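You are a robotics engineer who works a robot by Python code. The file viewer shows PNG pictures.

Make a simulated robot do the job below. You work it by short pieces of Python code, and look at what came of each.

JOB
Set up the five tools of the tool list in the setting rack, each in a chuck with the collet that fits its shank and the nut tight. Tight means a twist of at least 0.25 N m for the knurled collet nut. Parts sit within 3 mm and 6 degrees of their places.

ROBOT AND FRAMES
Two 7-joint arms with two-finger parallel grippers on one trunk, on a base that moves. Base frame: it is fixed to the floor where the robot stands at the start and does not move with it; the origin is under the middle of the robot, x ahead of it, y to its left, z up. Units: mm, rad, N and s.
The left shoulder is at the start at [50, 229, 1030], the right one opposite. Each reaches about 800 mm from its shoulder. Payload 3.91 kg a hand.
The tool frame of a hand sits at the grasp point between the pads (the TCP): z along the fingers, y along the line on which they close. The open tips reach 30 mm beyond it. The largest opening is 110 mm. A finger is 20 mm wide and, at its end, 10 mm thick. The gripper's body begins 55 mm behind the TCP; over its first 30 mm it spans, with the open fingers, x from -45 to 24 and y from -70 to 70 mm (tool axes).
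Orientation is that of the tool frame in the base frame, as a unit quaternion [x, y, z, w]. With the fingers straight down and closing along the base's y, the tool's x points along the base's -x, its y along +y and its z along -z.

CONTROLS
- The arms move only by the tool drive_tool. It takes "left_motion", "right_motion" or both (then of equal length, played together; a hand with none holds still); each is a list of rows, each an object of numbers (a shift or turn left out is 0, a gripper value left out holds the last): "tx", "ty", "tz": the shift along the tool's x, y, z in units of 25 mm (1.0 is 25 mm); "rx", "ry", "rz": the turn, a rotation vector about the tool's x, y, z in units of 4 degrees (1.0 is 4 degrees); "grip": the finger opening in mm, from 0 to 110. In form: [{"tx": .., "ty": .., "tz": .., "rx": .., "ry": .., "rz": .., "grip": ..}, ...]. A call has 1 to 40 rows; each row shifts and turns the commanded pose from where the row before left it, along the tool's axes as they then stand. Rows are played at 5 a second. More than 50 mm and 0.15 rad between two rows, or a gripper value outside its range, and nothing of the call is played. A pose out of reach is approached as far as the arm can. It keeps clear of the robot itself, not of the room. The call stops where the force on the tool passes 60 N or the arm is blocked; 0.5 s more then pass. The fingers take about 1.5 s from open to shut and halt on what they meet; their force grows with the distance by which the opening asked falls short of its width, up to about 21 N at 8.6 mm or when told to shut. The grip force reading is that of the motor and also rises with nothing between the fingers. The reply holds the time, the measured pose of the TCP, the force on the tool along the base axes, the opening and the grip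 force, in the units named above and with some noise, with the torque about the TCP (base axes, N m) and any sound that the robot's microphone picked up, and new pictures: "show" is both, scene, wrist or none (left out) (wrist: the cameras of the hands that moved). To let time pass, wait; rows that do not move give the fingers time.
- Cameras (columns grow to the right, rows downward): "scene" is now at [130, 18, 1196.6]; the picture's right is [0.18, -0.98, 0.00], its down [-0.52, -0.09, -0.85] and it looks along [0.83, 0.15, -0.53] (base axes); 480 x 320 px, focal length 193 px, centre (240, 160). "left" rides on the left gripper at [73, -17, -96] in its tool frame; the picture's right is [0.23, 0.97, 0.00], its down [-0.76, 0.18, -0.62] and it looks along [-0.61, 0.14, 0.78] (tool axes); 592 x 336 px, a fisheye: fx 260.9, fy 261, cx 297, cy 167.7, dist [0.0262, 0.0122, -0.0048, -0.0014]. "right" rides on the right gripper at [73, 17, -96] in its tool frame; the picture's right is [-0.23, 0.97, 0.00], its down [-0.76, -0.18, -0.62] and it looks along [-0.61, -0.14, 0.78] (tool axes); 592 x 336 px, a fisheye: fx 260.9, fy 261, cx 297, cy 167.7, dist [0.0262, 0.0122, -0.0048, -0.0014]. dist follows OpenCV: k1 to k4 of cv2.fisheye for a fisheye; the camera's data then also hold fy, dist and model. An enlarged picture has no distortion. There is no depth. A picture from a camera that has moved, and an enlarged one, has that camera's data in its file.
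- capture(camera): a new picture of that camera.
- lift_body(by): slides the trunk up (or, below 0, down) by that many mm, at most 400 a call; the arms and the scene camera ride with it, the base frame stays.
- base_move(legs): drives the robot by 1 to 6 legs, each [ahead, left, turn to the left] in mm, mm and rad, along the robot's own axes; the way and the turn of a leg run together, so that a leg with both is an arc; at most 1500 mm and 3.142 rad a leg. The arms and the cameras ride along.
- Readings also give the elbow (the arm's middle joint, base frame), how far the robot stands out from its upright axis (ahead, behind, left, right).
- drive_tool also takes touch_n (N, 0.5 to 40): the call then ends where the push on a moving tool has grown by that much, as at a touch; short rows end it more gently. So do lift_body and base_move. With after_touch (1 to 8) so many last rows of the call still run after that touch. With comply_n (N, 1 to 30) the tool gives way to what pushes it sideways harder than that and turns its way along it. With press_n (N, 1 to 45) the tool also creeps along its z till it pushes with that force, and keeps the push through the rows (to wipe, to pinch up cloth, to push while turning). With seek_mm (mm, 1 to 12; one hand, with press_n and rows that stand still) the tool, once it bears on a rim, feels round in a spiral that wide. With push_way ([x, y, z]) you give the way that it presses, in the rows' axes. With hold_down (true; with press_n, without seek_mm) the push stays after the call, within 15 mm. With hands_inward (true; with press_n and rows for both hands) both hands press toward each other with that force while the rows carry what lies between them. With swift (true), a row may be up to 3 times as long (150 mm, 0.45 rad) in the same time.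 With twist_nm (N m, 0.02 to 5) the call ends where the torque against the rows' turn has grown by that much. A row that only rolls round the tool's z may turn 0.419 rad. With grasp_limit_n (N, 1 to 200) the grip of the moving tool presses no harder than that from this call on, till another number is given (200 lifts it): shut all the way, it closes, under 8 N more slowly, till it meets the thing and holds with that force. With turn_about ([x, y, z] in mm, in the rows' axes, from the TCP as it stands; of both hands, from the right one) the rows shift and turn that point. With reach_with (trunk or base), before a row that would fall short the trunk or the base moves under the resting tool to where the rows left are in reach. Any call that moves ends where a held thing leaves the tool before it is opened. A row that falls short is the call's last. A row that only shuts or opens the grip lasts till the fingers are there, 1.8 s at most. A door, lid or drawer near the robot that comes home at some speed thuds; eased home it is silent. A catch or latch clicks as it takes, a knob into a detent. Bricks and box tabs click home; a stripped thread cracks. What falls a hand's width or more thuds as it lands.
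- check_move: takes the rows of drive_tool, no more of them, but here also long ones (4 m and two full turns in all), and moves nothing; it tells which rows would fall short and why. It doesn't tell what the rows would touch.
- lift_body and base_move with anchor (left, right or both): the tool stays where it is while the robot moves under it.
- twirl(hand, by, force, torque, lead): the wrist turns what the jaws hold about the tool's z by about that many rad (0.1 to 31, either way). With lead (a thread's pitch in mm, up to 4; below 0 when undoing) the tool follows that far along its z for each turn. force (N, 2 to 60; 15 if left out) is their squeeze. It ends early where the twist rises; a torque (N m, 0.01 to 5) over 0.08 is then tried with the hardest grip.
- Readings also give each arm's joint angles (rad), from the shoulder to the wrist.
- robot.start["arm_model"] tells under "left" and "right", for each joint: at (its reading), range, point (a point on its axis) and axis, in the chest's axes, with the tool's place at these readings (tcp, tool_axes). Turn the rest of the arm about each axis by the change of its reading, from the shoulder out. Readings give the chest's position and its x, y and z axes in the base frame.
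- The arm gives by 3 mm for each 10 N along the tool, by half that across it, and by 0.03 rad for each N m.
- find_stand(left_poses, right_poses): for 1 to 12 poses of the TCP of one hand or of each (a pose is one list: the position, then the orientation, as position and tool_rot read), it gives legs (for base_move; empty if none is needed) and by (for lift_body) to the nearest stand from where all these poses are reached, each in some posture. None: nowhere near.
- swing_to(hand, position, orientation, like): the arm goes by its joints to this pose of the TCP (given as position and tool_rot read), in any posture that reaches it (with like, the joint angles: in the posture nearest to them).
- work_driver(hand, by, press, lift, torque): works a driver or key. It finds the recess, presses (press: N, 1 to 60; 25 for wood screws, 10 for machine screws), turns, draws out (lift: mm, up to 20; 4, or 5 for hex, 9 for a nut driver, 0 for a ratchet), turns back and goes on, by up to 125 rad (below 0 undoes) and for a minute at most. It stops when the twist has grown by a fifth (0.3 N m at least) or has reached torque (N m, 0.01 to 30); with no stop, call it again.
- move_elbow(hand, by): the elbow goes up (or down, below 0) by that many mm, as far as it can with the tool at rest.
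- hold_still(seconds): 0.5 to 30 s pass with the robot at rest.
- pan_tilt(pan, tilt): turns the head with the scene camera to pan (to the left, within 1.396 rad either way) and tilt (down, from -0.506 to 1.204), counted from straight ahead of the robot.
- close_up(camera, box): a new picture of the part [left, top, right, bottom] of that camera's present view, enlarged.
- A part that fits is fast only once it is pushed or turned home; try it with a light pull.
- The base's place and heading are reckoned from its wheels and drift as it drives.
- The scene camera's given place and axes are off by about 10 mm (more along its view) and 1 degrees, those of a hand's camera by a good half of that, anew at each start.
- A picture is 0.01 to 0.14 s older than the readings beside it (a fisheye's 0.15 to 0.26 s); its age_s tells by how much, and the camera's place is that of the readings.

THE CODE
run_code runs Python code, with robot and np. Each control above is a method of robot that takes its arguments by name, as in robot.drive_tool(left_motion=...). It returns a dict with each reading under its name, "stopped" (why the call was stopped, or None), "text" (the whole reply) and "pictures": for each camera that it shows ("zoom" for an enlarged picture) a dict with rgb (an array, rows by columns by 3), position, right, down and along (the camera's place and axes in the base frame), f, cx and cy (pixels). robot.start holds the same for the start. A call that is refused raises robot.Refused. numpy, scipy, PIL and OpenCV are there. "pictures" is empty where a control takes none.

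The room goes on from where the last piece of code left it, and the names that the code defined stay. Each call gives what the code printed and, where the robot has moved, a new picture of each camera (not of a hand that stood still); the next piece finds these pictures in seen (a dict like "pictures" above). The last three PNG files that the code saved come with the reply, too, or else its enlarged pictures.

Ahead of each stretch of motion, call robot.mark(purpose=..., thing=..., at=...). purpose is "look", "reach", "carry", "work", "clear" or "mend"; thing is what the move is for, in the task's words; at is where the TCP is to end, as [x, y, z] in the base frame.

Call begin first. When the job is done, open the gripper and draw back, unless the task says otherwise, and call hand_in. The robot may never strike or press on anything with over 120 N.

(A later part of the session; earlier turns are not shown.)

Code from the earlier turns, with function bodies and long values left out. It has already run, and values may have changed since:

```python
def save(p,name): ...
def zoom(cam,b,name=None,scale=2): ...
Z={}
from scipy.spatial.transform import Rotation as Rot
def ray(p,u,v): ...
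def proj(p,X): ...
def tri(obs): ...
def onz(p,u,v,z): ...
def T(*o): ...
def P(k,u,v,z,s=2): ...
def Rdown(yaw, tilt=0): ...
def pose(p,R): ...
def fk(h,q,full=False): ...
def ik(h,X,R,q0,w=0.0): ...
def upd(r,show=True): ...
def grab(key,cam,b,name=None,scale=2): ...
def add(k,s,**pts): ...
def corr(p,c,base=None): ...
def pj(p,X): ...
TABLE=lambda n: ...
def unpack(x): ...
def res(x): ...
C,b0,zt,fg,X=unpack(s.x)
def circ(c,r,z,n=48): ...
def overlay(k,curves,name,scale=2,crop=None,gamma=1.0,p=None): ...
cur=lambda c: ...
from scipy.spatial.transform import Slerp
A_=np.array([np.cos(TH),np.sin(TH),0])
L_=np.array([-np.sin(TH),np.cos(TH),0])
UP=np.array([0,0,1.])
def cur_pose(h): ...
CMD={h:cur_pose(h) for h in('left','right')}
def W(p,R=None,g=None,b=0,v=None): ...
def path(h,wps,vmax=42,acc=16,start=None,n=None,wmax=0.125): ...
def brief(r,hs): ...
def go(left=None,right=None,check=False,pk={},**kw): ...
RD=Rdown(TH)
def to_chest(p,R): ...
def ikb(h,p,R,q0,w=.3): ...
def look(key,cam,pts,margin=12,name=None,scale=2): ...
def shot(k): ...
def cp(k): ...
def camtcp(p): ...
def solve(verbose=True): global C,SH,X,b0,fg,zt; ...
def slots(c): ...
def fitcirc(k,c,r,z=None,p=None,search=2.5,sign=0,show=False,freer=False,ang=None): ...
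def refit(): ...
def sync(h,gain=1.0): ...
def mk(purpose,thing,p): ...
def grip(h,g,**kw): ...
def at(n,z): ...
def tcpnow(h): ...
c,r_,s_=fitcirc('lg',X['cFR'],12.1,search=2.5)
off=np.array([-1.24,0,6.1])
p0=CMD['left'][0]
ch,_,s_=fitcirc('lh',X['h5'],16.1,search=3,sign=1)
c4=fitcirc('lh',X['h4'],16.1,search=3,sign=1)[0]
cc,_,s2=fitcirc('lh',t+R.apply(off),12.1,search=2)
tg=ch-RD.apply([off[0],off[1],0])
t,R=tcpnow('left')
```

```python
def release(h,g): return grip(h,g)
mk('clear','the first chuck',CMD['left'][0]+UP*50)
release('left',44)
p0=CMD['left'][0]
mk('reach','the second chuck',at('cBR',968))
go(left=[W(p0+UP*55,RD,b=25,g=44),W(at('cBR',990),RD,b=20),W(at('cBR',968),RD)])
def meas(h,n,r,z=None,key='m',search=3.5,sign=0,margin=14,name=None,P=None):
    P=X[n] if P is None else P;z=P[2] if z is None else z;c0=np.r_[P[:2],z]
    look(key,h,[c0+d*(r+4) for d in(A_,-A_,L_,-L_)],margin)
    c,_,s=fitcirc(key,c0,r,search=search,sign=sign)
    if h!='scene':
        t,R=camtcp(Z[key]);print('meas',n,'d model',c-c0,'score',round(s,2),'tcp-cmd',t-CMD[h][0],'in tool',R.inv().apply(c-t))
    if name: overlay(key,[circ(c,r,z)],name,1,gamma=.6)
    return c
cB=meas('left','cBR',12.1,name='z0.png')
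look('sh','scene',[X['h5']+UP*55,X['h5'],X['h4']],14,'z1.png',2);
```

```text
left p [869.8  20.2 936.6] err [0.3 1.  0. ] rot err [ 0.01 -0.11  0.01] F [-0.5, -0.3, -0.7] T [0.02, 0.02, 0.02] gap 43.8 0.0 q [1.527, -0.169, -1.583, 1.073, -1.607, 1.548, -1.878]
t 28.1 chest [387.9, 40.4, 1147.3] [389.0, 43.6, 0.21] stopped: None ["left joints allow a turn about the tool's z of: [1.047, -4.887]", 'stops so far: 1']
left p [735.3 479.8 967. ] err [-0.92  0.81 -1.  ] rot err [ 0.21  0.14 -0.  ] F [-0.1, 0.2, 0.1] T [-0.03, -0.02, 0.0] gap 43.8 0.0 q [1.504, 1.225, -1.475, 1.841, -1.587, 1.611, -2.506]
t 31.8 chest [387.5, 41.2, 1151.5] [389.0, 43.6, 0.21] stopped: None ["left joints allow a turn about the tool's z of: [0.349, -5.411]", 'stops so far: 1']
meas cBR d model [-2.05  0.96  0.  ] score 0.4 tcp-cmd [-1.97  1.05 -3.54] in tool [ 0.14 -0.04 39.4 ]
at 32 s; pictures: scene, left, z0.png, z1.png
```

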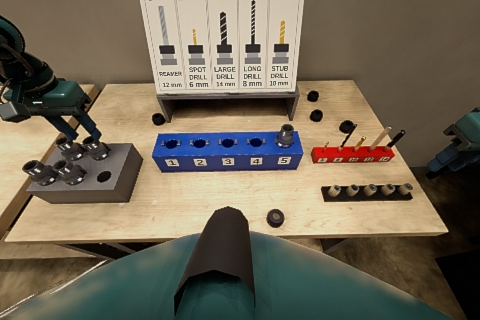

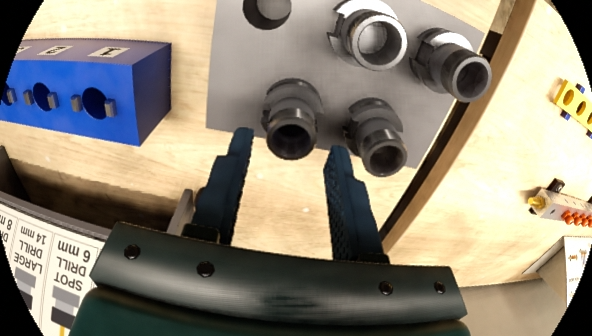

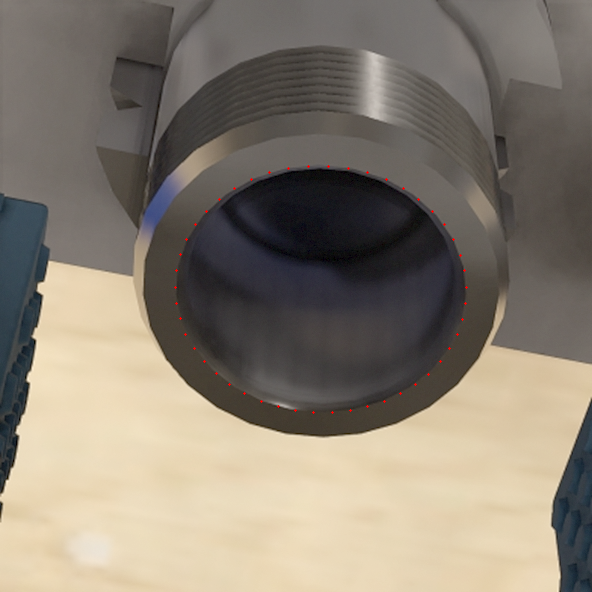

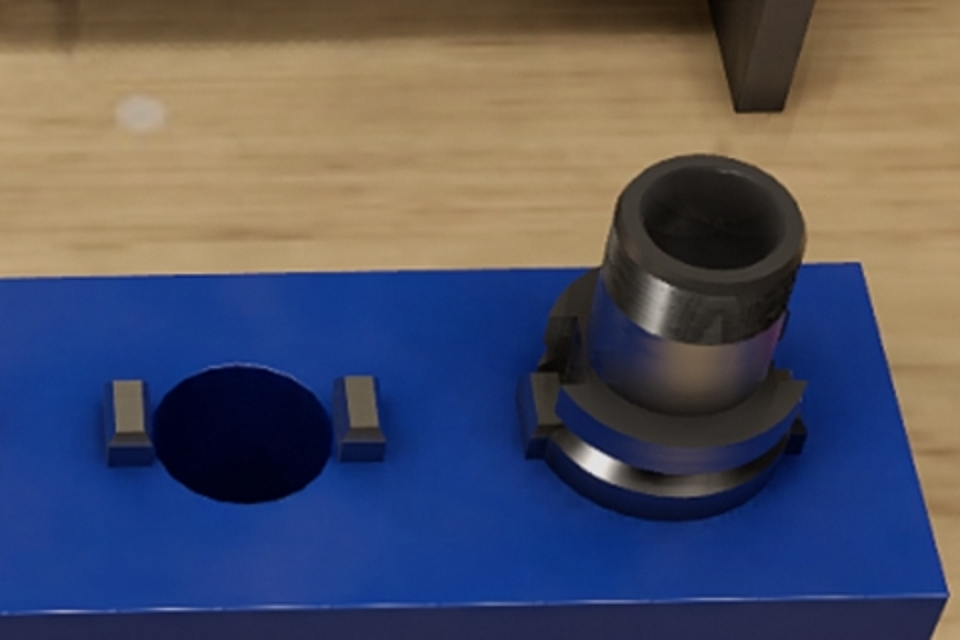

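```python
def chuck_to(slot,thing,src):
    p0=CMD['left'][0]
    mk('reach',thing,np.r_[p0[:2],934])
    go(left=[W(np.r_[p0[:2],934],RD,v=14)])
    r=grip('left',0);assert 29<r['left_finger_gap']<34
    zg=r['left_position'][2]
    t,R=tcpnow('left');c=meas('left',src,12.1,z=925.1+(t[2]-zg),P=t,search=3);o=R.inv().apply(c-t)
    tg=X[slot]-RD.apply([o[0],o[1],0]);p0=CMD['left'][0]
    mk('carry',thing,np.r_[tg[:2],zg+4.6])
    go(left=[W(p0+UP*70,RD,v=25,b=1),W(p0+UP*108,RD,b=28),W(np.r_[tg[:2],1042],RD,b=25),W(np.r_[tg[:2],1005],RD,b=1),W(np.r_[tg[:2],960],RD,v=22)])
    r=go(left=[W(np.r_[tg[:2],zg-1],RD,v=4)],touch_n=7)
    dz=r['left_position'][2]-zg;print('seat dz',dz);return dz
dz=chuck_to('h4','the second chuck','cBR')
def next_chuck(prev,n,thing):
    mk('clear',prev,CMD['left'][0]+UP*55);release('left',44);p0=CMD['left'][0]
    mk('reach',thing,at(n,968))
    go(left=[W(p0+UP*55,RD,b=25,g=44),W(at(n,990),RD,b=20),W(at(n,968),RD)])
    return meas('left',n,12.1)
if abs(dz-4.6)<1.6: next_chuck('the second chuck','cFM','the third chuck')
look('sh','scene',[X['h5']+UP*55,X['h5'],X['h3']],14,'z1.png',2);
```

```text
left p [735.7 479.2 932.6] err [-0.52  0.21 -1.4 ] rot err [ 0.21  0.14 -0.01] F [0.4, 0.0, 0.7] T [-0.02, -0.02, 0.04] gap 43.8 0.1 q [1.436, 1.222, -1.503, 1.841, -1.634, 1.531, -2.503]
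t 32.8 chest [387.4, 41.3, 1151.5] [389.0, 43.6, 0.21] stopped: None ["left joints allow a turn about the tool's z of: [0.349, -5.411]", 'stops so far: 1']
left p [736.2 479.3 934. ] err [-0.02  0.31  0.  ] rot err [ 0.21  0.14 -0.  ] F [0.2, 1.1, 1.6] T [-0.01, 0.05, -0.02] gap 32.1 20.8 q [1.438, 1.223, -1.501, 1.84, -1.632, 1.531, -2.505]
t 33.6 chest [387.4, 41.3, 1151.5] [389.0, 43.6, 0.21] stopped: None ["left joints allow a turn about the tool's z of: [0.349, -5.411]", 'stops so far: 1']
meas cBR d model [2.37 0.62 0.  ] score 0.42 tcp-cmd [-1.78  0.57 -1.08] in tool [-2.44  0.04  8.9 ]
left p [849.8  93.1 959.2] err [-0.73  1.91 -0.8 ] rot err [-0.11 -0.01 -0.13] F [0.3, 0.1, -5.5] T [0.0, 0.02, 0.0] gap 32.1 20.7 q [1.569, 0.101, -1.564, 1.393, -1.574, 1.574, -1.829]
t 37.7 chest [388.9, 41.2, 1147.8] [389.0, 43.6, 0.21] stopped: None ["left joints allow a turn about the tool's z of: [1.047, -4.712]", 'stops so far: 1']
left p [851.7  93.8 936.8] err [1.17 2.61 3.8 ] rot err [-0.1  -0.13 -0.13] F [-0.1, 0.2, -2.8] T [0.04, 0.04, 0.01] gap 32.1 21.1 q [1.536, 0.093, -1.588, 1.379, -1.602, 1.541, -1.834]
t 39.8 chest [388.8, 41.1, 1147.7] [389.0, 43.6, 0.21] stopped: stopped in row 7 (left hand): the force on the tool changed by as much as was asked; the commanded pose now lies on the row's line, as far along as the tool got ["left joints allow a turn about the tool's z of: [1.047, -4.887]", 'stops so far: 1', "stopped in row 7 (left hand): the force on the tool changed by as much as was asked; the commanded pose now lies on the row's line, as far along as the tool got"]
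seat dz 2.7999999999999545
at 40 s; pictures: scene, left, z1.png
```

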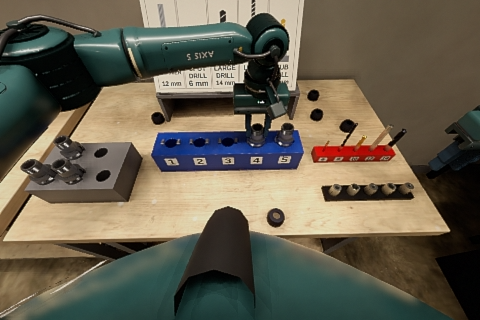

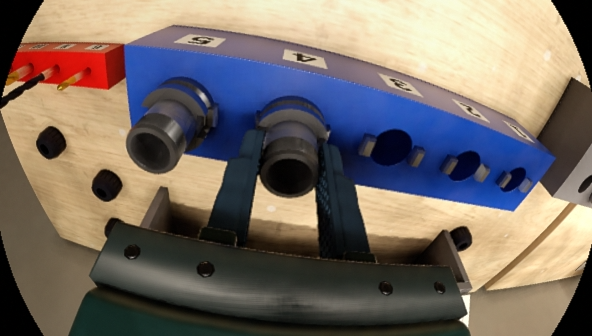

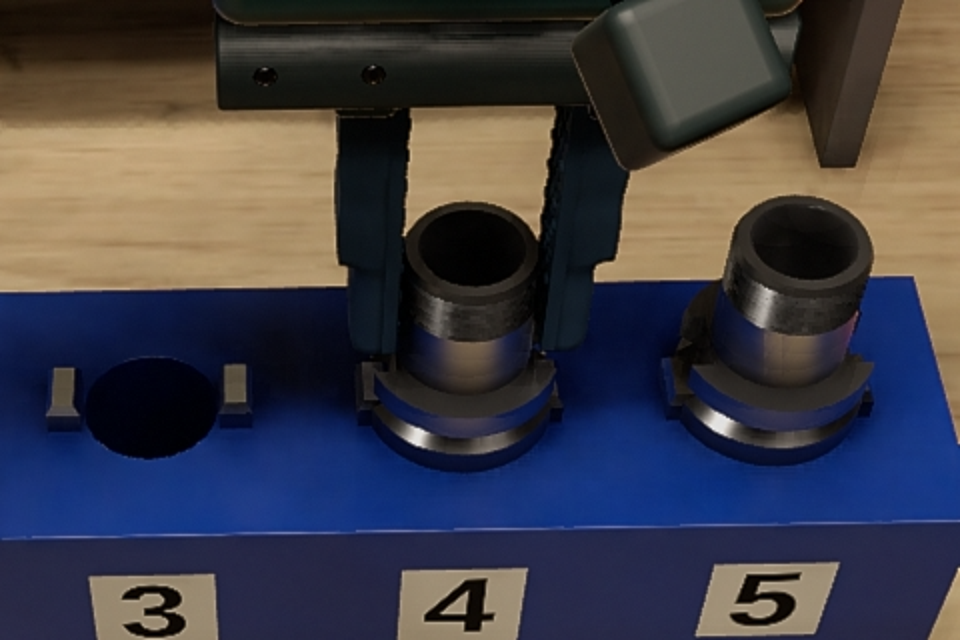

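```python
def brief(r,hs):
    for h in hs:
        p,R=cur_pose(h);e=CMD[h]
        print(h[0],p,'err',p-e[0],'rot',np.degrees((R*e[1].inv()).as_rotvec()),'F',r[h+'_force'],'T',r[h+'_ft_torque'],'gap',r[h+'_finger_gap'],r[h+'_gripper_force'],'t',r['clock'])
    extra=[l for l in r['text'].split('\n') if not l.startswith(('left_','right_','clock','trunk','robot x','stands','chest','head','stops so far','left joints allow','right joints allow'))]
    if extra: print('   ',[x[:230] for x in extra])
next_chuck('the second chuck','cFM','the third chuck')
dz=chuck_to('h3','the third chuck','cFM')
if 1<dz<7:
    next_chuck('the third chuck','cBL','the fourth chuck')
    dz=chuck_to('h2','the fourth chuck','cBL')
look('sh','scene',[X['h5']+UP*55,X['h5'],X['h1']],14,'z1.png',2);
```

```text
l [851.8  93.8 936.9] err [0.1 0.  0.1] rot [0. 0. 0.] F [0.0, -0.6, 0.4] T [0.0, 0.01, 0.0] gap 43.9 0.1 t 40.3
l [656.7 491.1 967.5] err [-3.93 -3.04 -0.5 ] rot [ 0.25 -0.2   0.45] F [-0.4, 0.0, 0.0] T [0.01, -0.02, 0.0] gap 43.9 0.1 t 43.8
meas cFM d model [-1.08  0.11  0.  ] score 0.43 tcp-cmd [-4.38 -3.28  0.2 ] in tool [-3.77  2.49 43.16]
l [655.2 492.7 936. ] err [-5.43 -1.44  2.  ] rot [ 0.25 -0.2   0.45] F [-0.6, -0.2, 0.6] T [0.01, 0.04, 0.01] gap 43.9 0.0 t 44.8
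l [654.8 492.8 935.4] err [-5.83 -1.34  1.4 ] rot [ 0.25 -0.2   0.57] F [-0.5, 3.6, 0.3] T [0.04, 0.01, 0.02] gap 31.9 20.9 t 45.3
meas cFM d model [-3.11  0.77  0.  ] score 0.24 tcp-cmd [-5.53 -2.48  1.04] in tool [ 2.88  1.42 10.3 ]
l [835.8 161.7 962.3] err [-3.02 -2.65  2.3 ] rot [0.53 0.41 0.45] F [-3.3, 2.6, -2.4] T [0.12, 0.3, 0.0] gap 31.9 20.7 t 49.2
l [835.3 162.9 947.2] err [-3.52 -1.45 12.8 ] rot [0.88 0.33 0.68] F [-1.5, 2.4, -2.9] T [0.12, 0.03, 0.0] gap 31.9 20.7 t 51.0
    ["stopped in row 6 (left hand): the force on the tool changed by as much as was asked; the commanded pose now lies on the row's line, as far along as the tool got"]
seat dz 11.800000000000068
at 51 s; pictures: scene, left, z1.png
```

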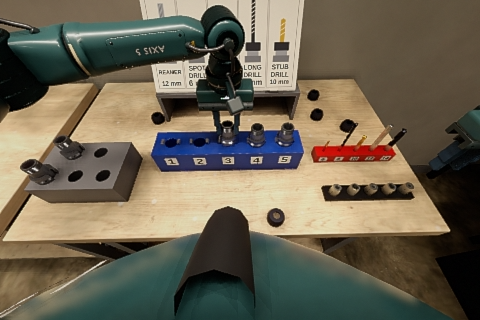

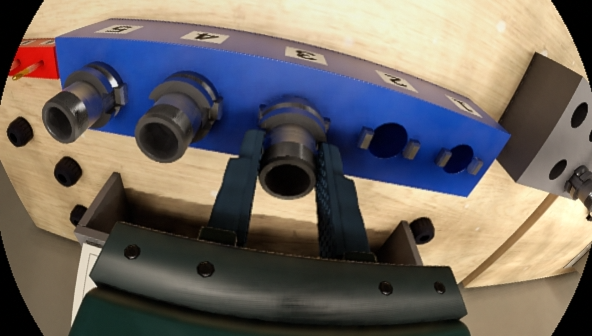

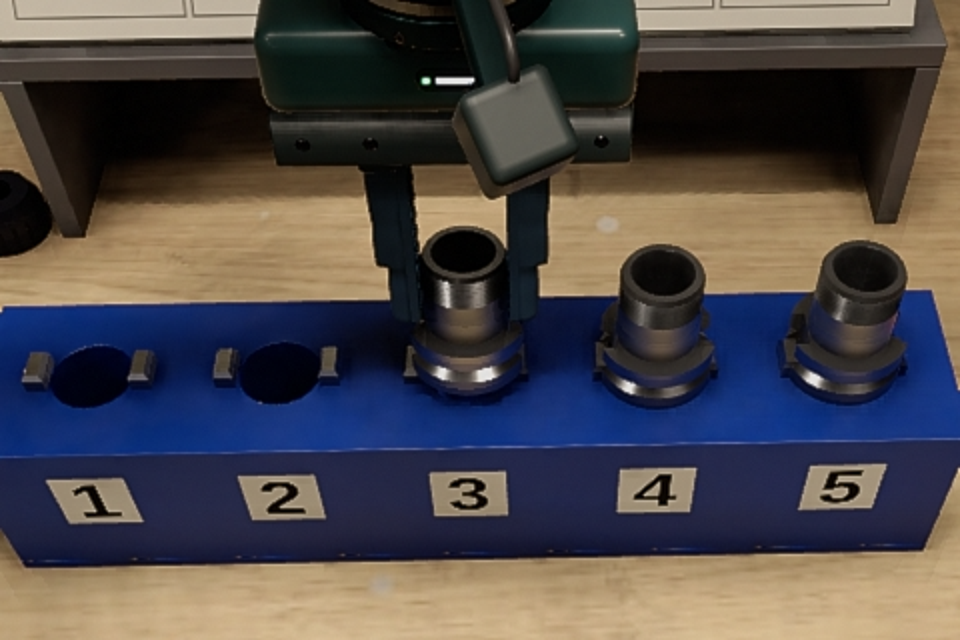

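```python
t,R=tcpnow('left')
look('lg','left',[t+R.apply([x,y,z]) for x in(-22,22) for y in(-32,32) for z in (8,60)],3)
c,r_,s_=fitcirc('lg',np.r_[t[:2],t[2]-10.3],12.1,search=7);print(t,c,s_,R.inv().apply(c-t),c-X['h3'])
overlay('lg',[circ(c,12.1,c[2]),slots(c),circ(c,23,c[2]-31),circ(c,23,c[2]-51)],'z0.png',1.8,gamma=.6)
look('sh','scene',[X['h3']+UP*70,X['h3']+L_*30,X['h3']-L_*30-A_*25],4)
cs=fitcirc('sh',np.r_[X['h3'][:2],937],12.1,search=4)[0];print(cs-X['h3'])
overlay('sh',[circ(cs,12.1,cs[2]),slots(cs),circ(cs,23,cs[2]-31),circ(cs,23,cs[2]-51)],'z1.png',3,gamma=.6)
```

```text
[835.09 164.44 945.83] [841.95 166.31 935.53] 0.49783907074524003 [-7.09  0.05 10.31] [ 6.26  1.23 58.77]
[ 3.88 -0.82 60.24]
at 51 s; pictures: z0.png, z1.png
```

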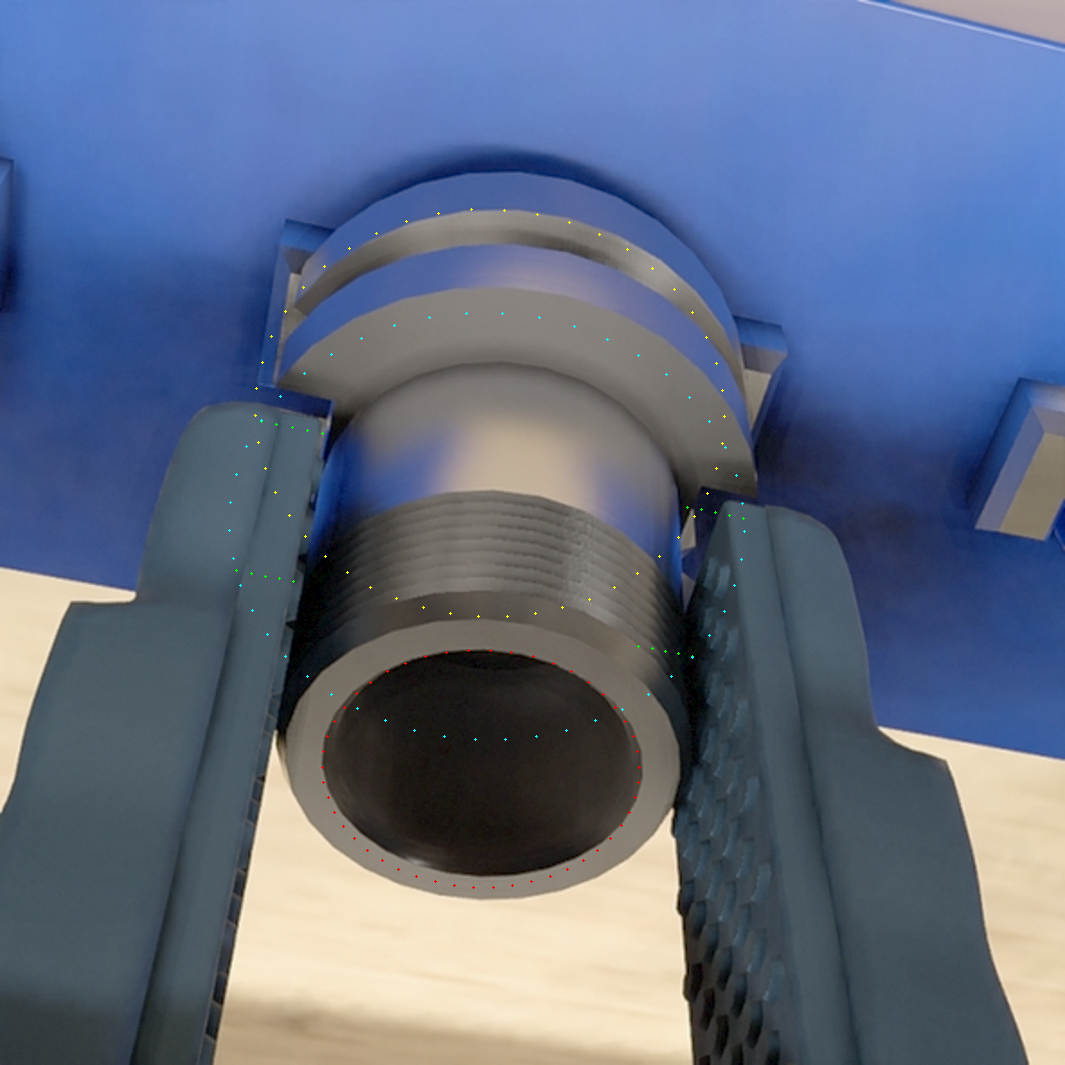

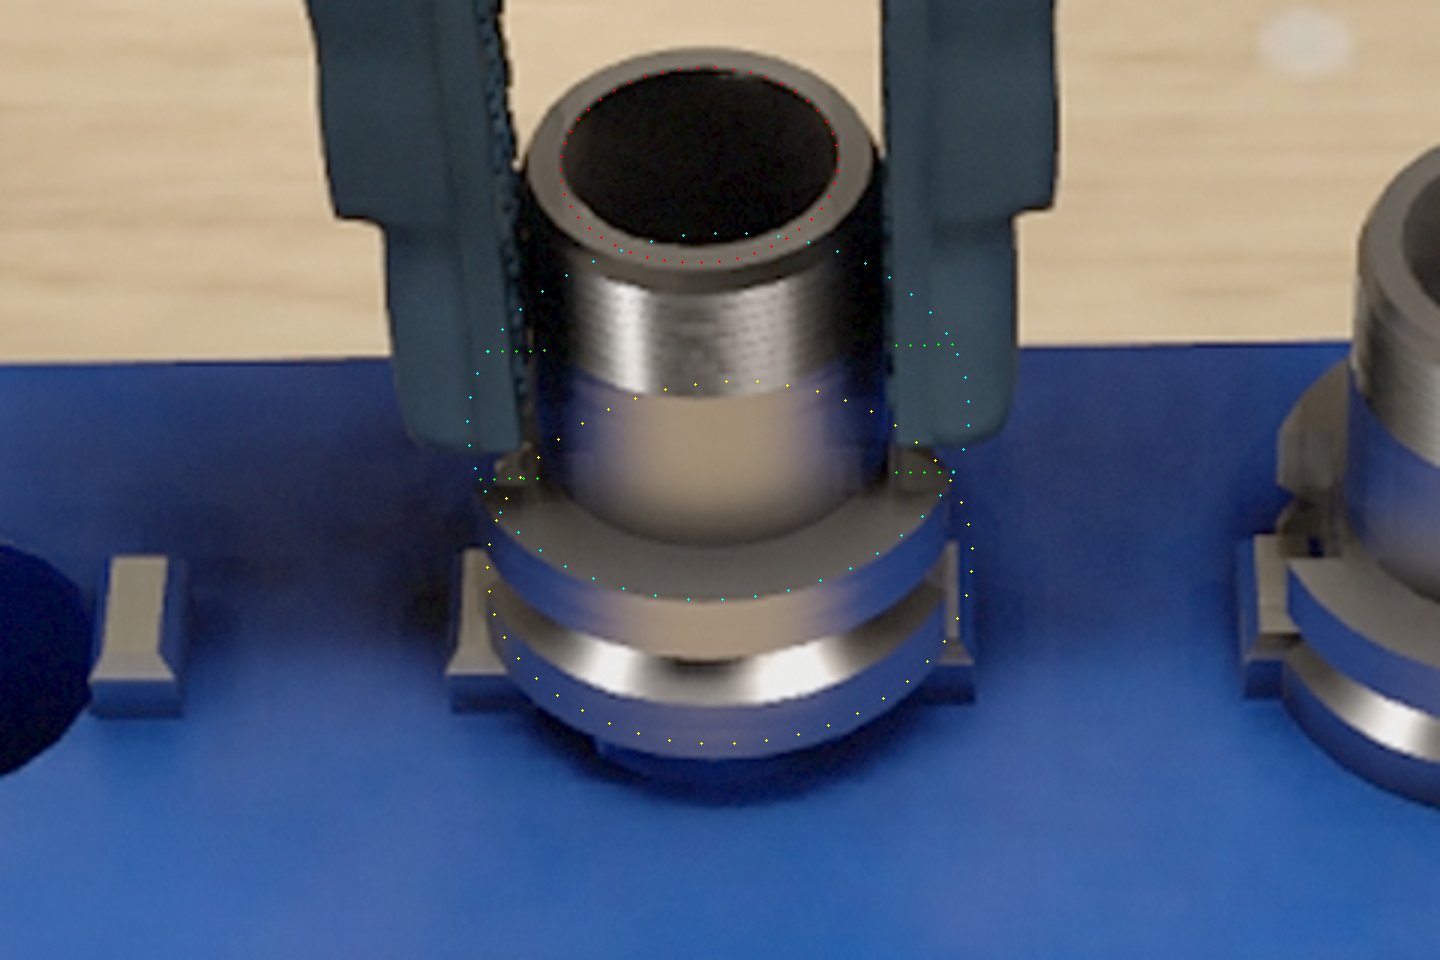

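```python
def go(left=None,right=None,check=False,pk={},**kw):
    w={h:x for h,x in(('left',left),('right',right)) if x}
    pl={h:path(h,x,**pk) for h,x in w.items()};N=max(len(v[0]) for v in pl.values())
    pl={h:path(h,x,n=N,**pk) for h,x in w.items()}
    args={h+'_motion':v[0] for h,v in pl.items()}
    if check:
        r=robot.check_move(**args);print(N,r['text']);return r
    st=dict(CMD);r=upd(robot.drive_tool(**args,**kw),False)
    for h in w: CMD[h]=pl[h][1]
    brief(r,w)
    if r['stopped']:
        for h in w:
            if "row's line" in r['stopped'] and len(w[h])==1:
                a=st[h][0];d=CMD[h][0]-a;f=(cur_pose(h)[0]-a)@d/(d@d);CMD[h]=(a+f*d,(Slerp([0,1],Rot.concatenate([st[h][1],CMD[h][1]])))(np.clip(f,0,1)))
            else: CMD[h]=cur_pose(h)
    return r
p0,R0=CMD['left']
top=p0+A_*6.5-UP*10.3;Rt=Rot.from_rotvec(L_*np.radians(5.2));F=top-Rt.apply(UP*51)
Q=Rt.inv();p1=F+Q.apply(p0-F)-A_*0.3+UP*1.5;R1=Q*R0
mk('mend','the third chuck',p1-UP*8)
go(left=[W(p1,R1,v=8)])
r=go(left=[W(p1-UP*13,R1,v=4)],touch_n=7)
look('sh','scene',[X['h3']+UP*70,X['h3']+L_*30,X['h4']-L_*30-A_*25],4,'z1.png')
print(fitcirc('sh',np.r_[X['h3'][:2],929.4],12.1,search=4)[0]-X['h3'],fitcirc('sh',np.r_[X['h4'][:2],929.4],12.1,search=4)[0]-X['h4'])
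```

```text
l [830.3 162.9 945.4] err [ 0.68  1.32 -2.88] rot [-0.41 -0.15 -0.39] F [-1.7, 4.7, -3.3] T [0.27, 0.19, 0.04] gap 31.9 20.8 t 52.3
l [831.3 164.3 946.8] err [ 1.68  2.72 11.52] rot [-0.06 -0.34 -0.15] F [-0.7, 2.7, -2.1] T [0.17, 0.04, 0.04] gap 31.9 21.1 t 53.4
    ["stopped in row 3 (left hand): the force on the tool changed by as much as was asked; the commanded pose now lies on the row's line, as far along as the tool got"]
[ 4.29 -0.3  52.64] [-0.16  0.3  52.63]
at 53 s; pictures: scene, left, z1.png
```

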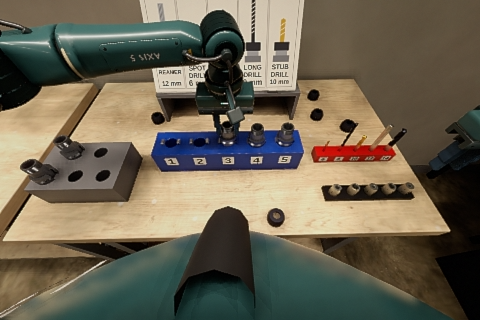

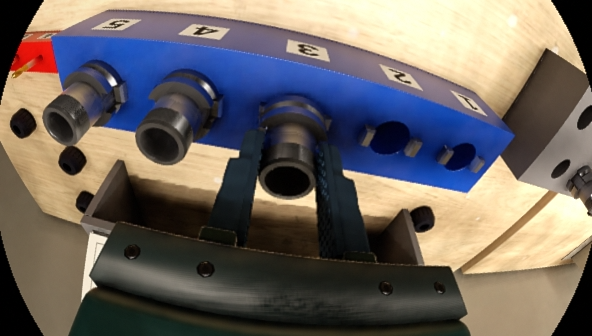

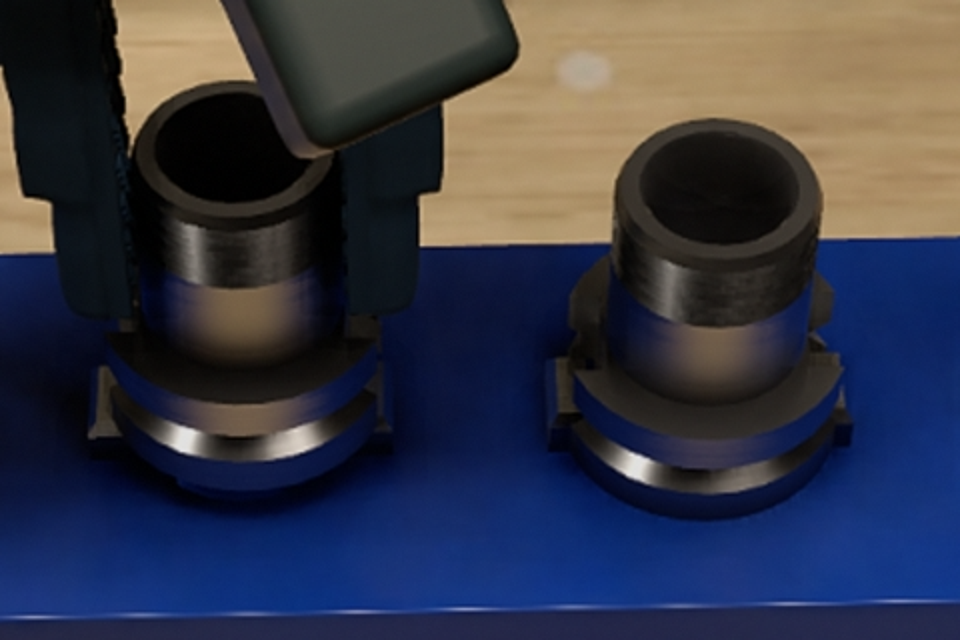

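```python
t,R=tcpnow('left')
look('lg','left',[t+R.apply([x,y,z]) for x in(-22,22) for y in(-32,32) for z in (8,70)],3)
c,r_,s_=fitcirc('lg',np.r_[X['h3'][:2],935.5],12.1,search=5);print(t,c,s_,R.inv().apply(c-t),c-X['h3'])
def keys(c):
    return [c+L_*s*l+A_*a+UP*z for s in(-1,1) for l in(16.6,24.4) for a in np.linspace(-7.5,7.5,7) for z in(0,)]
overlay('lg',[circ(c,12.1,c[2]),slots(c),circ(c,23,c[2]-31),circ(c,23,c[2]-51),keys(X['h3'])],'z0.png',1.8,gamma=.6)
look('sh','scene',[X['h3']+UP*70,X['h3']+L_*30,X['h3']-L_*30-A_*25],4)
overlay('sh',[circ(c,12.1,c[2]),slots(c),circ(c,23,c[2]-31),circ(c,23,c[2]-51),keys(X['h3'])],'z1.png',3,gamma=.6)
```

```text
[830.9  162.77 945.75] [839.53 165.19 935.5 ] 0.7819202717329691 [-7.94  0.17 11.07] [ 3.84  0.11 58.74]
at 53 s; pictures: z0.png, z1.png
```

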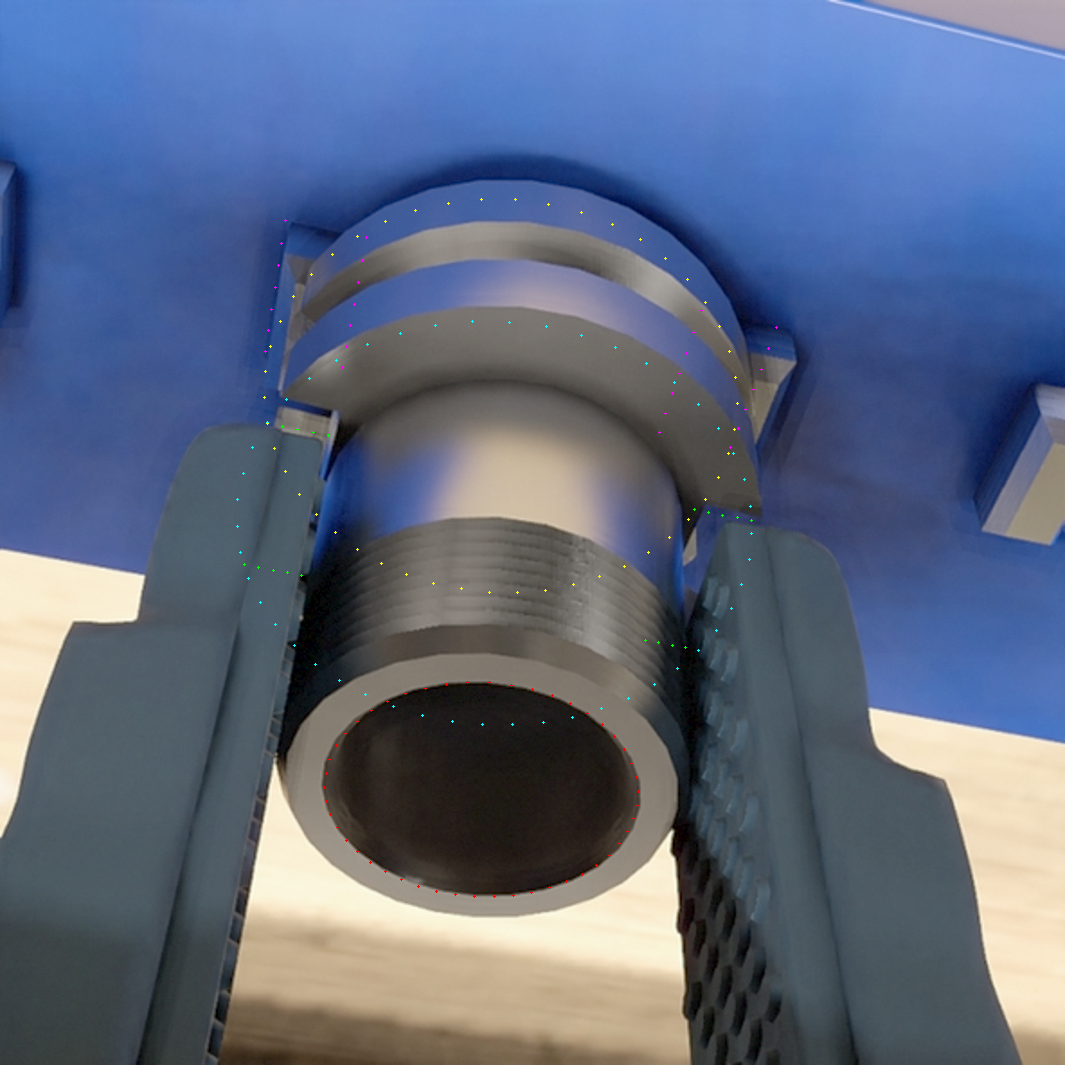

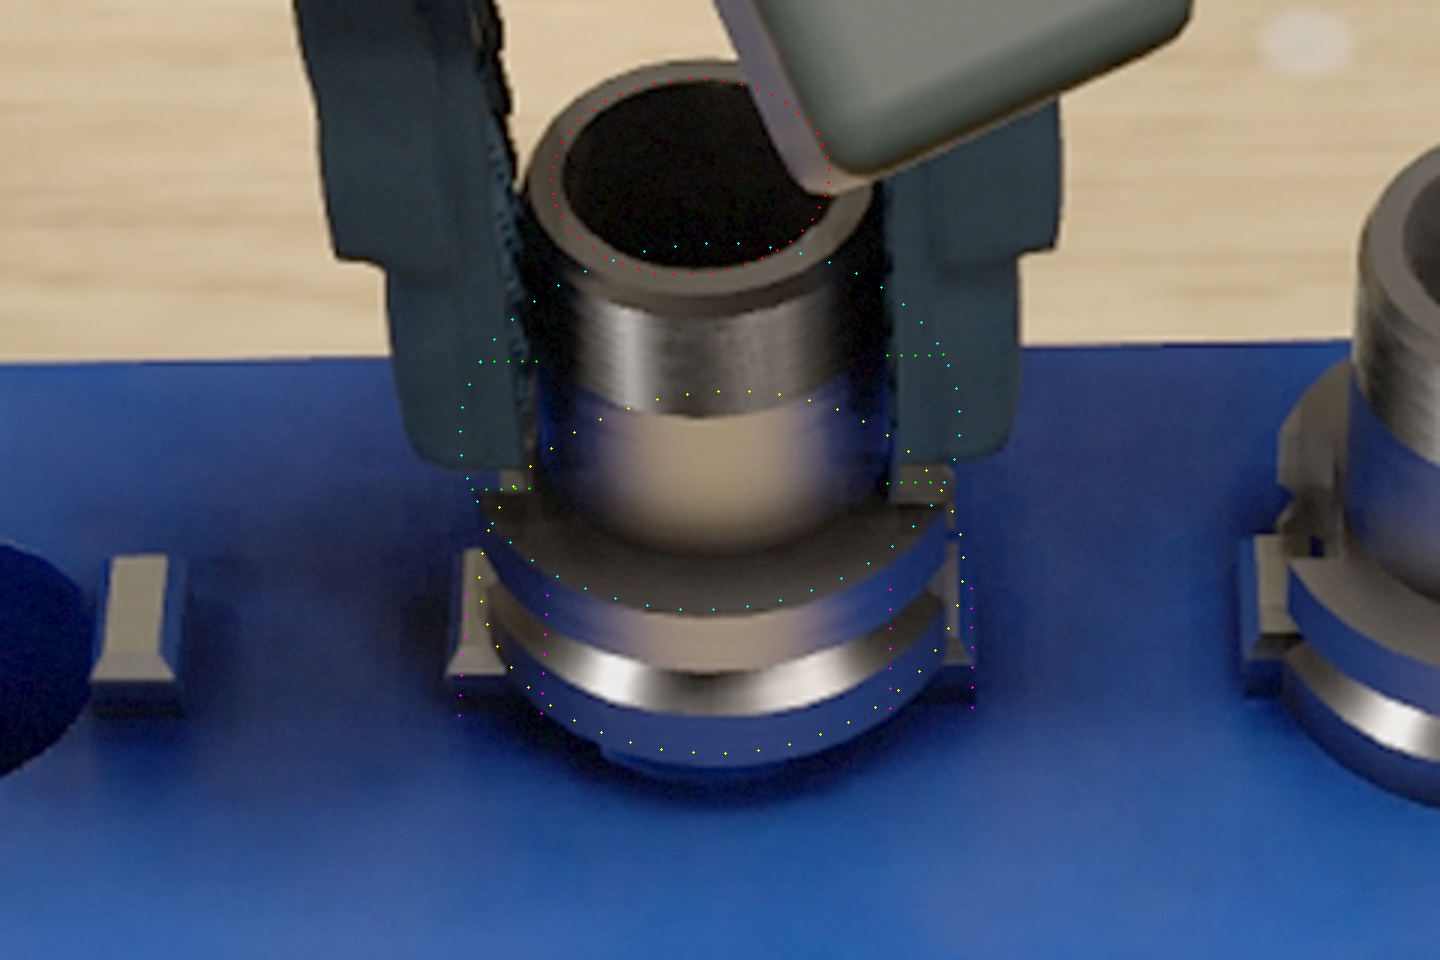

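```python
p0,R0=CMD['left'];pm=cur_pose('left')[0]
top=p0+(c-t);F=top-UP*51-A_*2.5
Q=Rot.from_rotvec(UP*np.radians(2.2))*Rot.from_rotvec(-L_*np.radians(2.5))
p1=F+Q.apply(p0-F)-A_*1.0+L_*1.5+UP*2.5;R1=Q*R0
go(left=[W(p1,R1,v=8)])
r=go(left=[W(p1-UP*14,R1,v=4)],touch_n=8)
look('sh','scene',[X['h3']+UP*70,X['h3']+L_*30,X['h4']-L_*30-A_*25],4,'z1.png');
```

```text
l [826.1 161.6 947.8] err [ 0.29 -0.27 -1.16] rot [-0.92 -0.18 -0.56] F [-1.0, -0.6, -4.8] T [-0.02, 0.04, 0.0] gap 31.9 20.8 t 54.3
l [827.7 163.8 943.7] err [1.89 1.93 8.74] rot [-0.59 -0.14 -0.42] F [0.5, 1.9, -4.8] T [0.15, 0.08, 0.03] gap 31.9 20.8 t 55.4
    ["stopped in row 3 (left hand): the force on the tool changed by as much as was asked; the commanded pose now lies on the row's line, as far along as the tool got"]
at 55 s; pictures: scene, left, z1.png
```

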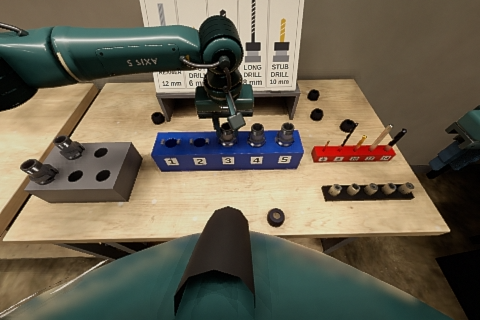

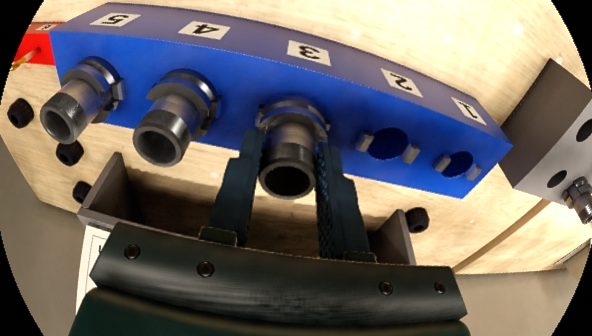

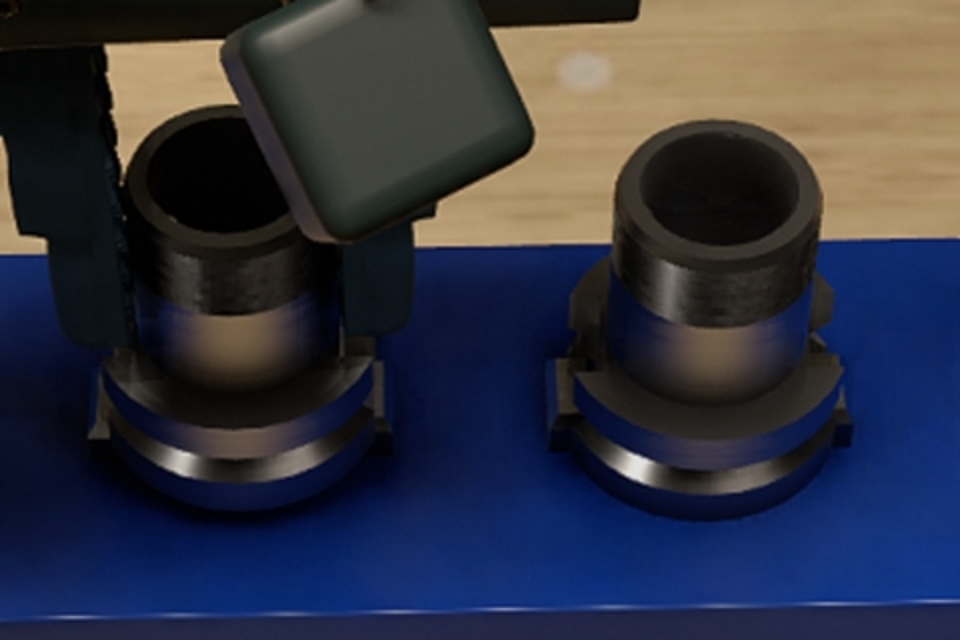

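```python
mk('clear','the third chuck',CMD['left'][0]+UP*55);release('left',44)
look('sh','scene',[X['h3']+UP*70,X['h3']+L_*30,X['h4']-L_*30-A_*25],4,'z1.png');
```

```text
l [827.3 162.3 943.8] err [1.49 0.43 0.1 ] rot [-0.79 -0.28 -0.55] F [-0.2, 0.1, -0.3] T [0.0, -0.02, 0.0] gap 43.7 0.1 t 56.3
at 56 s; pictures: scene, left, z1.png
```

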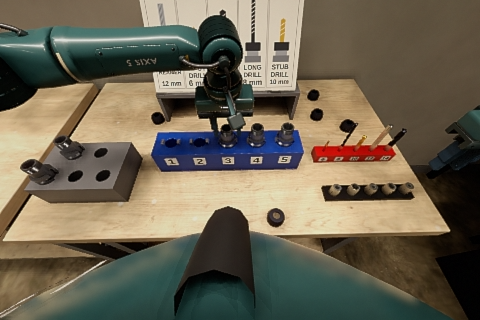

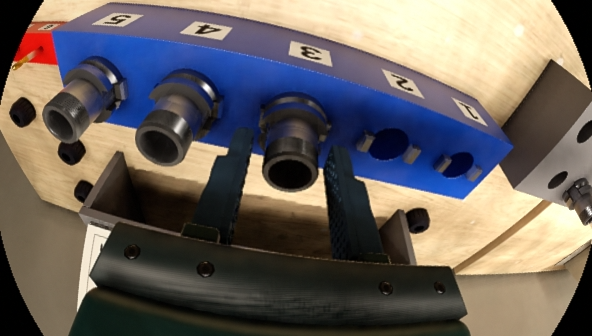

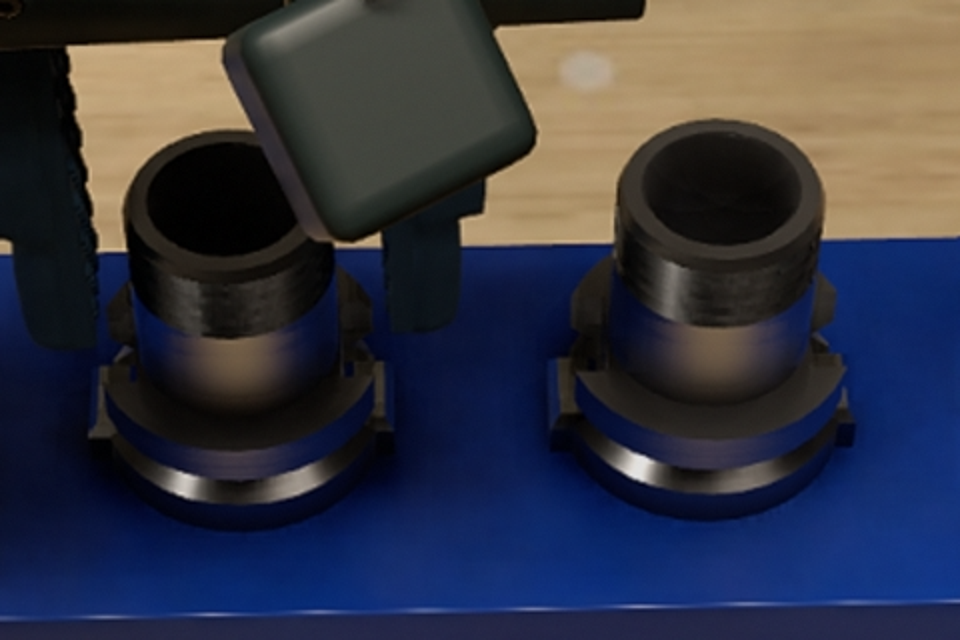

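```python
KP={h:np.diag([1.5**2]*3+[np.radians(.4)**2]*3) for h in('left','right')}
def skew(v): return np.array([[0,-v[2],v[1]],[v[2],0,-v[0]],[-v[1],v[0],0]])
def kf(h,dp,meas=True):
    F=np.eye(6);F[:3,3:]=-skew(dp);P=F@KP[h]@F.T+np.diag([.15**2]*3+[np.radians(.02)**2]*3)
    if meas:
        p,R=cur_pose(h);y=np.r_[p-CMD[h][0],(R*CMD[h][1].inv()).as_rotvec()]
        K=P@np.linalg.inv(P+np.diag([1.1**2]*3+[np.radians(.25)**2]*3));x=K@y;P=(np.eye(6)-K)@P
        CMD[h]=(CMD[h][0]+x[:3],Rot.from_rotvec(x[3:])*CMD[h][1])
    KP[h]=P
def go(left=None,right=None,check=False,pk={},free=True,**kw):
    w={h:x for h,x in(('left',left),('right',right)) if x}
    pl={h:path(h,x,**pk) for h,x in w.items()};N=max(len(v[0]) for v in pl.values())
    pl={h:path(h,x,n=N,**pk) for h,x in w.items()}
    args={h+'_motion':v[0] for h,v in pl.items()}
    if check:
        r=robot.check_move(**args);print(N,r['text']);return r
    st=dict(CMD);r=upd(robot.drive_tool(**args,**kw),False)
    for h in w: CMD[h]=pl[h][1]
    brief(r,w)
    for h in w:
        if r['stopped']:
            if "row's line" in r['stopped'] and len(w[h])==1:
                a=st[h][0];d=CMD[h][0]-a;f=(cur_pose(h)[0]-a)@d/(d@d);CMD[h]=(a+f*d,(Slerp([0,1],Rot.concatenate([st[h][1],CMD[h][1]])))(np.clip(f,0,1)))
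                KP[h][:3,:3]+=np.outer(d,d)/(d@d)*1.5**2+np.eye(3)*.5**2
            else: reset(h)
        else: kf(h,CMD[h][0]-st[h][0],free and np.linalg.norm(r[h+'_force'][:2])<2.5 and 'touch_n' not in kw)
    return r
def reset(h):
    CMD[h]=cur_pose(h);KP[h]=np.diag([1.0**2]*3+[np.radians(.25)**2]*3)
def aim(h,target_cam,t_cam):
    # commanded position that brings the TCP, as the hand camera sees it, to target_cam
    return (CMD[h][0]+cur_pose(h)[0])/2+(target_cam-t_cam)
def seen_rel(h,key='m'):
    # camera TCP, with the height taken as the mean of the camera's and the arm's reading
    t,R=camtcp(Z[key]);return t,R
def measz(h,n,r,z,**kw):
    # the rim's height is put relative to the mean of both height readings
    t,R=tcpnow(h);dz=(t[2]-cur_pose(h)[0][2])/2
    c=meas(h,n,r,z=z+dz,**kw);return c,camtcp(Z[kw.get('key','m')])[0]
kf('left',np.zeros(3));kf('left',np.zeros(3))
p0=CMD['left'][0]
mk('reach','the fourth chuck',at('cBL',968))
go(left=[W(p0+UP*55,RD,b=25,g=44),W(at('cBL',990),RD,b=20),W(at('cBL',968),RD)])
c,t=measz('left','cBL',12.1,925.1,search=5,name='z0.png')
```

```text
l [719.5 541.8 969.9] err [-1.76 -0.6   1.9 ] rot [ 0.01 -0.11  0.23] F [-0.3, -0.6, -0.9] T [-0.02, -0.01, 0.0] gap 43.7 0.0 t 59.7
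meas cBL d model [ 0.46 -0.55  0.  ] score 0.4 tcp-cmd [-0.94 -0.53  0.59] in tool [-2.43 -0.14 44.65]
at 60 s; pictures: scene, left, z0.png
```

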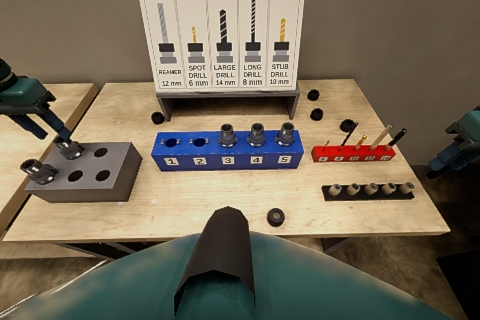

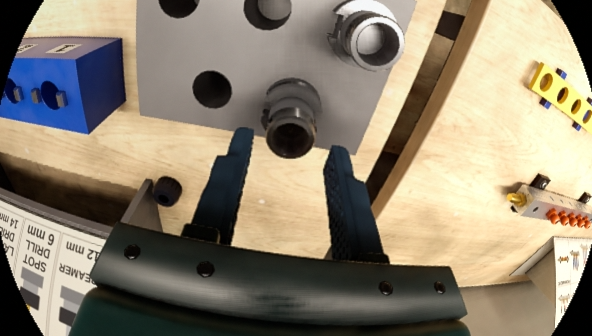

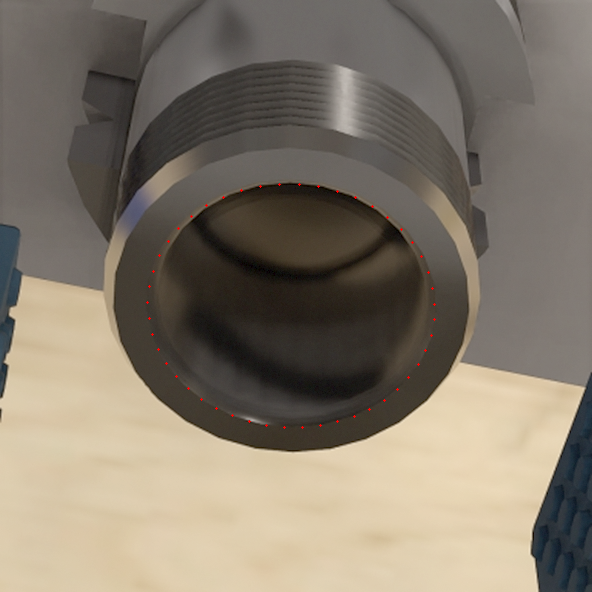

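```python
def chuck_to(slot,thing,src,c,t):
    p=aim('left',np.r_[c[:2],c[2]+8],t)
    mk('reach',thing,p)
    go(left=[W(p,RD,v=14)])
    r=grip('left',0);assert 29<r['left_finger_gap']<34
    zg=r['left_position'][2]
    t,R=tcpnow('left');c,t=measz('left',src,12.1,925.1,P=t,search=5);o=R.inv().apply(c-t)
    tg=X[slot]-RD.apply([o[0],o[1],0]);p0=CMD['left'][0]
    mk('carry',thing,np.r_[tg[:2],zg+4.6])
    go(left=[W(p0+UP*70,RD,v=25,b=1),W(p0+UP*106,RD,b=28),W(np.r_[tg[:2],1040],RD,b=25),W(np.r_[tg[:2],1020],RD)])
    ch,t=measz('left',slot,16.1,876.8,search=4,sign=1,name='z0.png');R=camtcp(Z['m'])[1]
    tg=aim('left',ch-R.apply([o[0],o[1],0]),t)
    go(left=[W(np.r_[tg[:2],1000],RD,b=10,v=20),W(np.r_[tg[:2],955],RD,v=25)])
    r=go(left=[W(np.r_[tg[:2],zg-2],RD,v=4)],touch_n=7)
    dz=r['left_position'][2]-zg;print('seat dz',dz);return dz
def next_chuck(prev,n,thing):
    mk('clear',prev,CMD['left'][0]+UP*55);release('left',44);p0=CMD['left'][0]
    mk('reach',thing,at(n,968))
    go(left=[W(p0+UP*55,RD,b=25,g=44),W(at(n,990),RD,b=20),W(at(n,968),RD)])
    return measz('left',n,12.1,925.1,search=5)
dz=chuck_to('h2','the fourth chuck','cBL',c,t)
if 1<dz<7:
    c,t=next_chuck('the fourth chuck','cFL','the fifth chuck')
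look('sh','scene',[X['h5']+UP*55,X['h5'],X['h1']],14,'z1.png',2);
```

```text
l [722.1 541.5 932.6] err [-0.26 -0.78 -0.21] rot [ 0.    0.   -0.24] F [-0.6, -0.4, 0.0] T [-0.01, 0.01, 0.01] gap 43.7 0.1 t 60.9
l [721.8 541.7 932.4] err [-0.57 -0.41 -0.33] rot [ 0.01  0.   -0.1 ] F [-0.1, 1.1, 0.5] T [-0.03, 0.0, 0.0] gap 32.1 21.1 t 61.7
meas cBL d model [-0.83 -0.23  0.  ] score 0.48 tcp-cmd [-0.68 -0.43  0.07] in tool [ 0.87 -0.03  7.5 ]
l [ 821.4  239.2 1020.6] err [2.26 0.82 0.6 ] rot [-0.11 -0.01 -0.13] F [-0.9, 0.3, -4.3] T [-0.01, -0.02, 0.03] gap 32.1 21.1 t 64.9
meas h2 d model [-1.02 -0.13  0.  ] score 0.36 tcp-cmd [-0.78 -0.2  -0.48] in tool [  1.63   0.19 143.34]
l [820.1 239.8 955.8] err [0.33 1.04 0.8 ] rot [ 0.    0.   -0.24] F [-0.6, -0.4, -5.1] T [0.01, -0.01, 0.03] gap 32.1 21.0 t 66.2
l [819.9 239.  937.7] err [0.13 0.24 7.3 ] rot [-0.14  0.21 -0.24] F [-2.8, -0.5, -1.9] T [-0.01, 0.07, 0.05] gap 32.1 21.2 t 68.2
    ["stopped in row 7 (left hand): the force on the tool changed by as much as was asked; the commanded pose now lies on the row's line, as far along as the tool got"]
seat dz 5.300000000000068
l [820.1 239.1 937.9] err [0.32 0.29 0.2 ] rot [-0.14  0.22 -0.24] F [0.2, -0.7, -0.6] T [-0.03, 0.0, 0.0] gap 43.8 0.1 t 69.6
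l [645.  558.7 966.1] err [-0.79  1.13 -1.9 ] rot [-0.11 -0.01 -0.36] F [0.2, 0.0, -0.4] T [0.03, 0.03, -0.05] gap 43.8 0.1 t 72.6
meas cFL d model [-2.98 -2.48  0.  ] score 0.29 tcp-cmd [-2.39 -1.73 -1.61] in tool [ 0.69 -0.86 40.47]
at 73 s; pictures: scene, left, z0.png, z1.png
```

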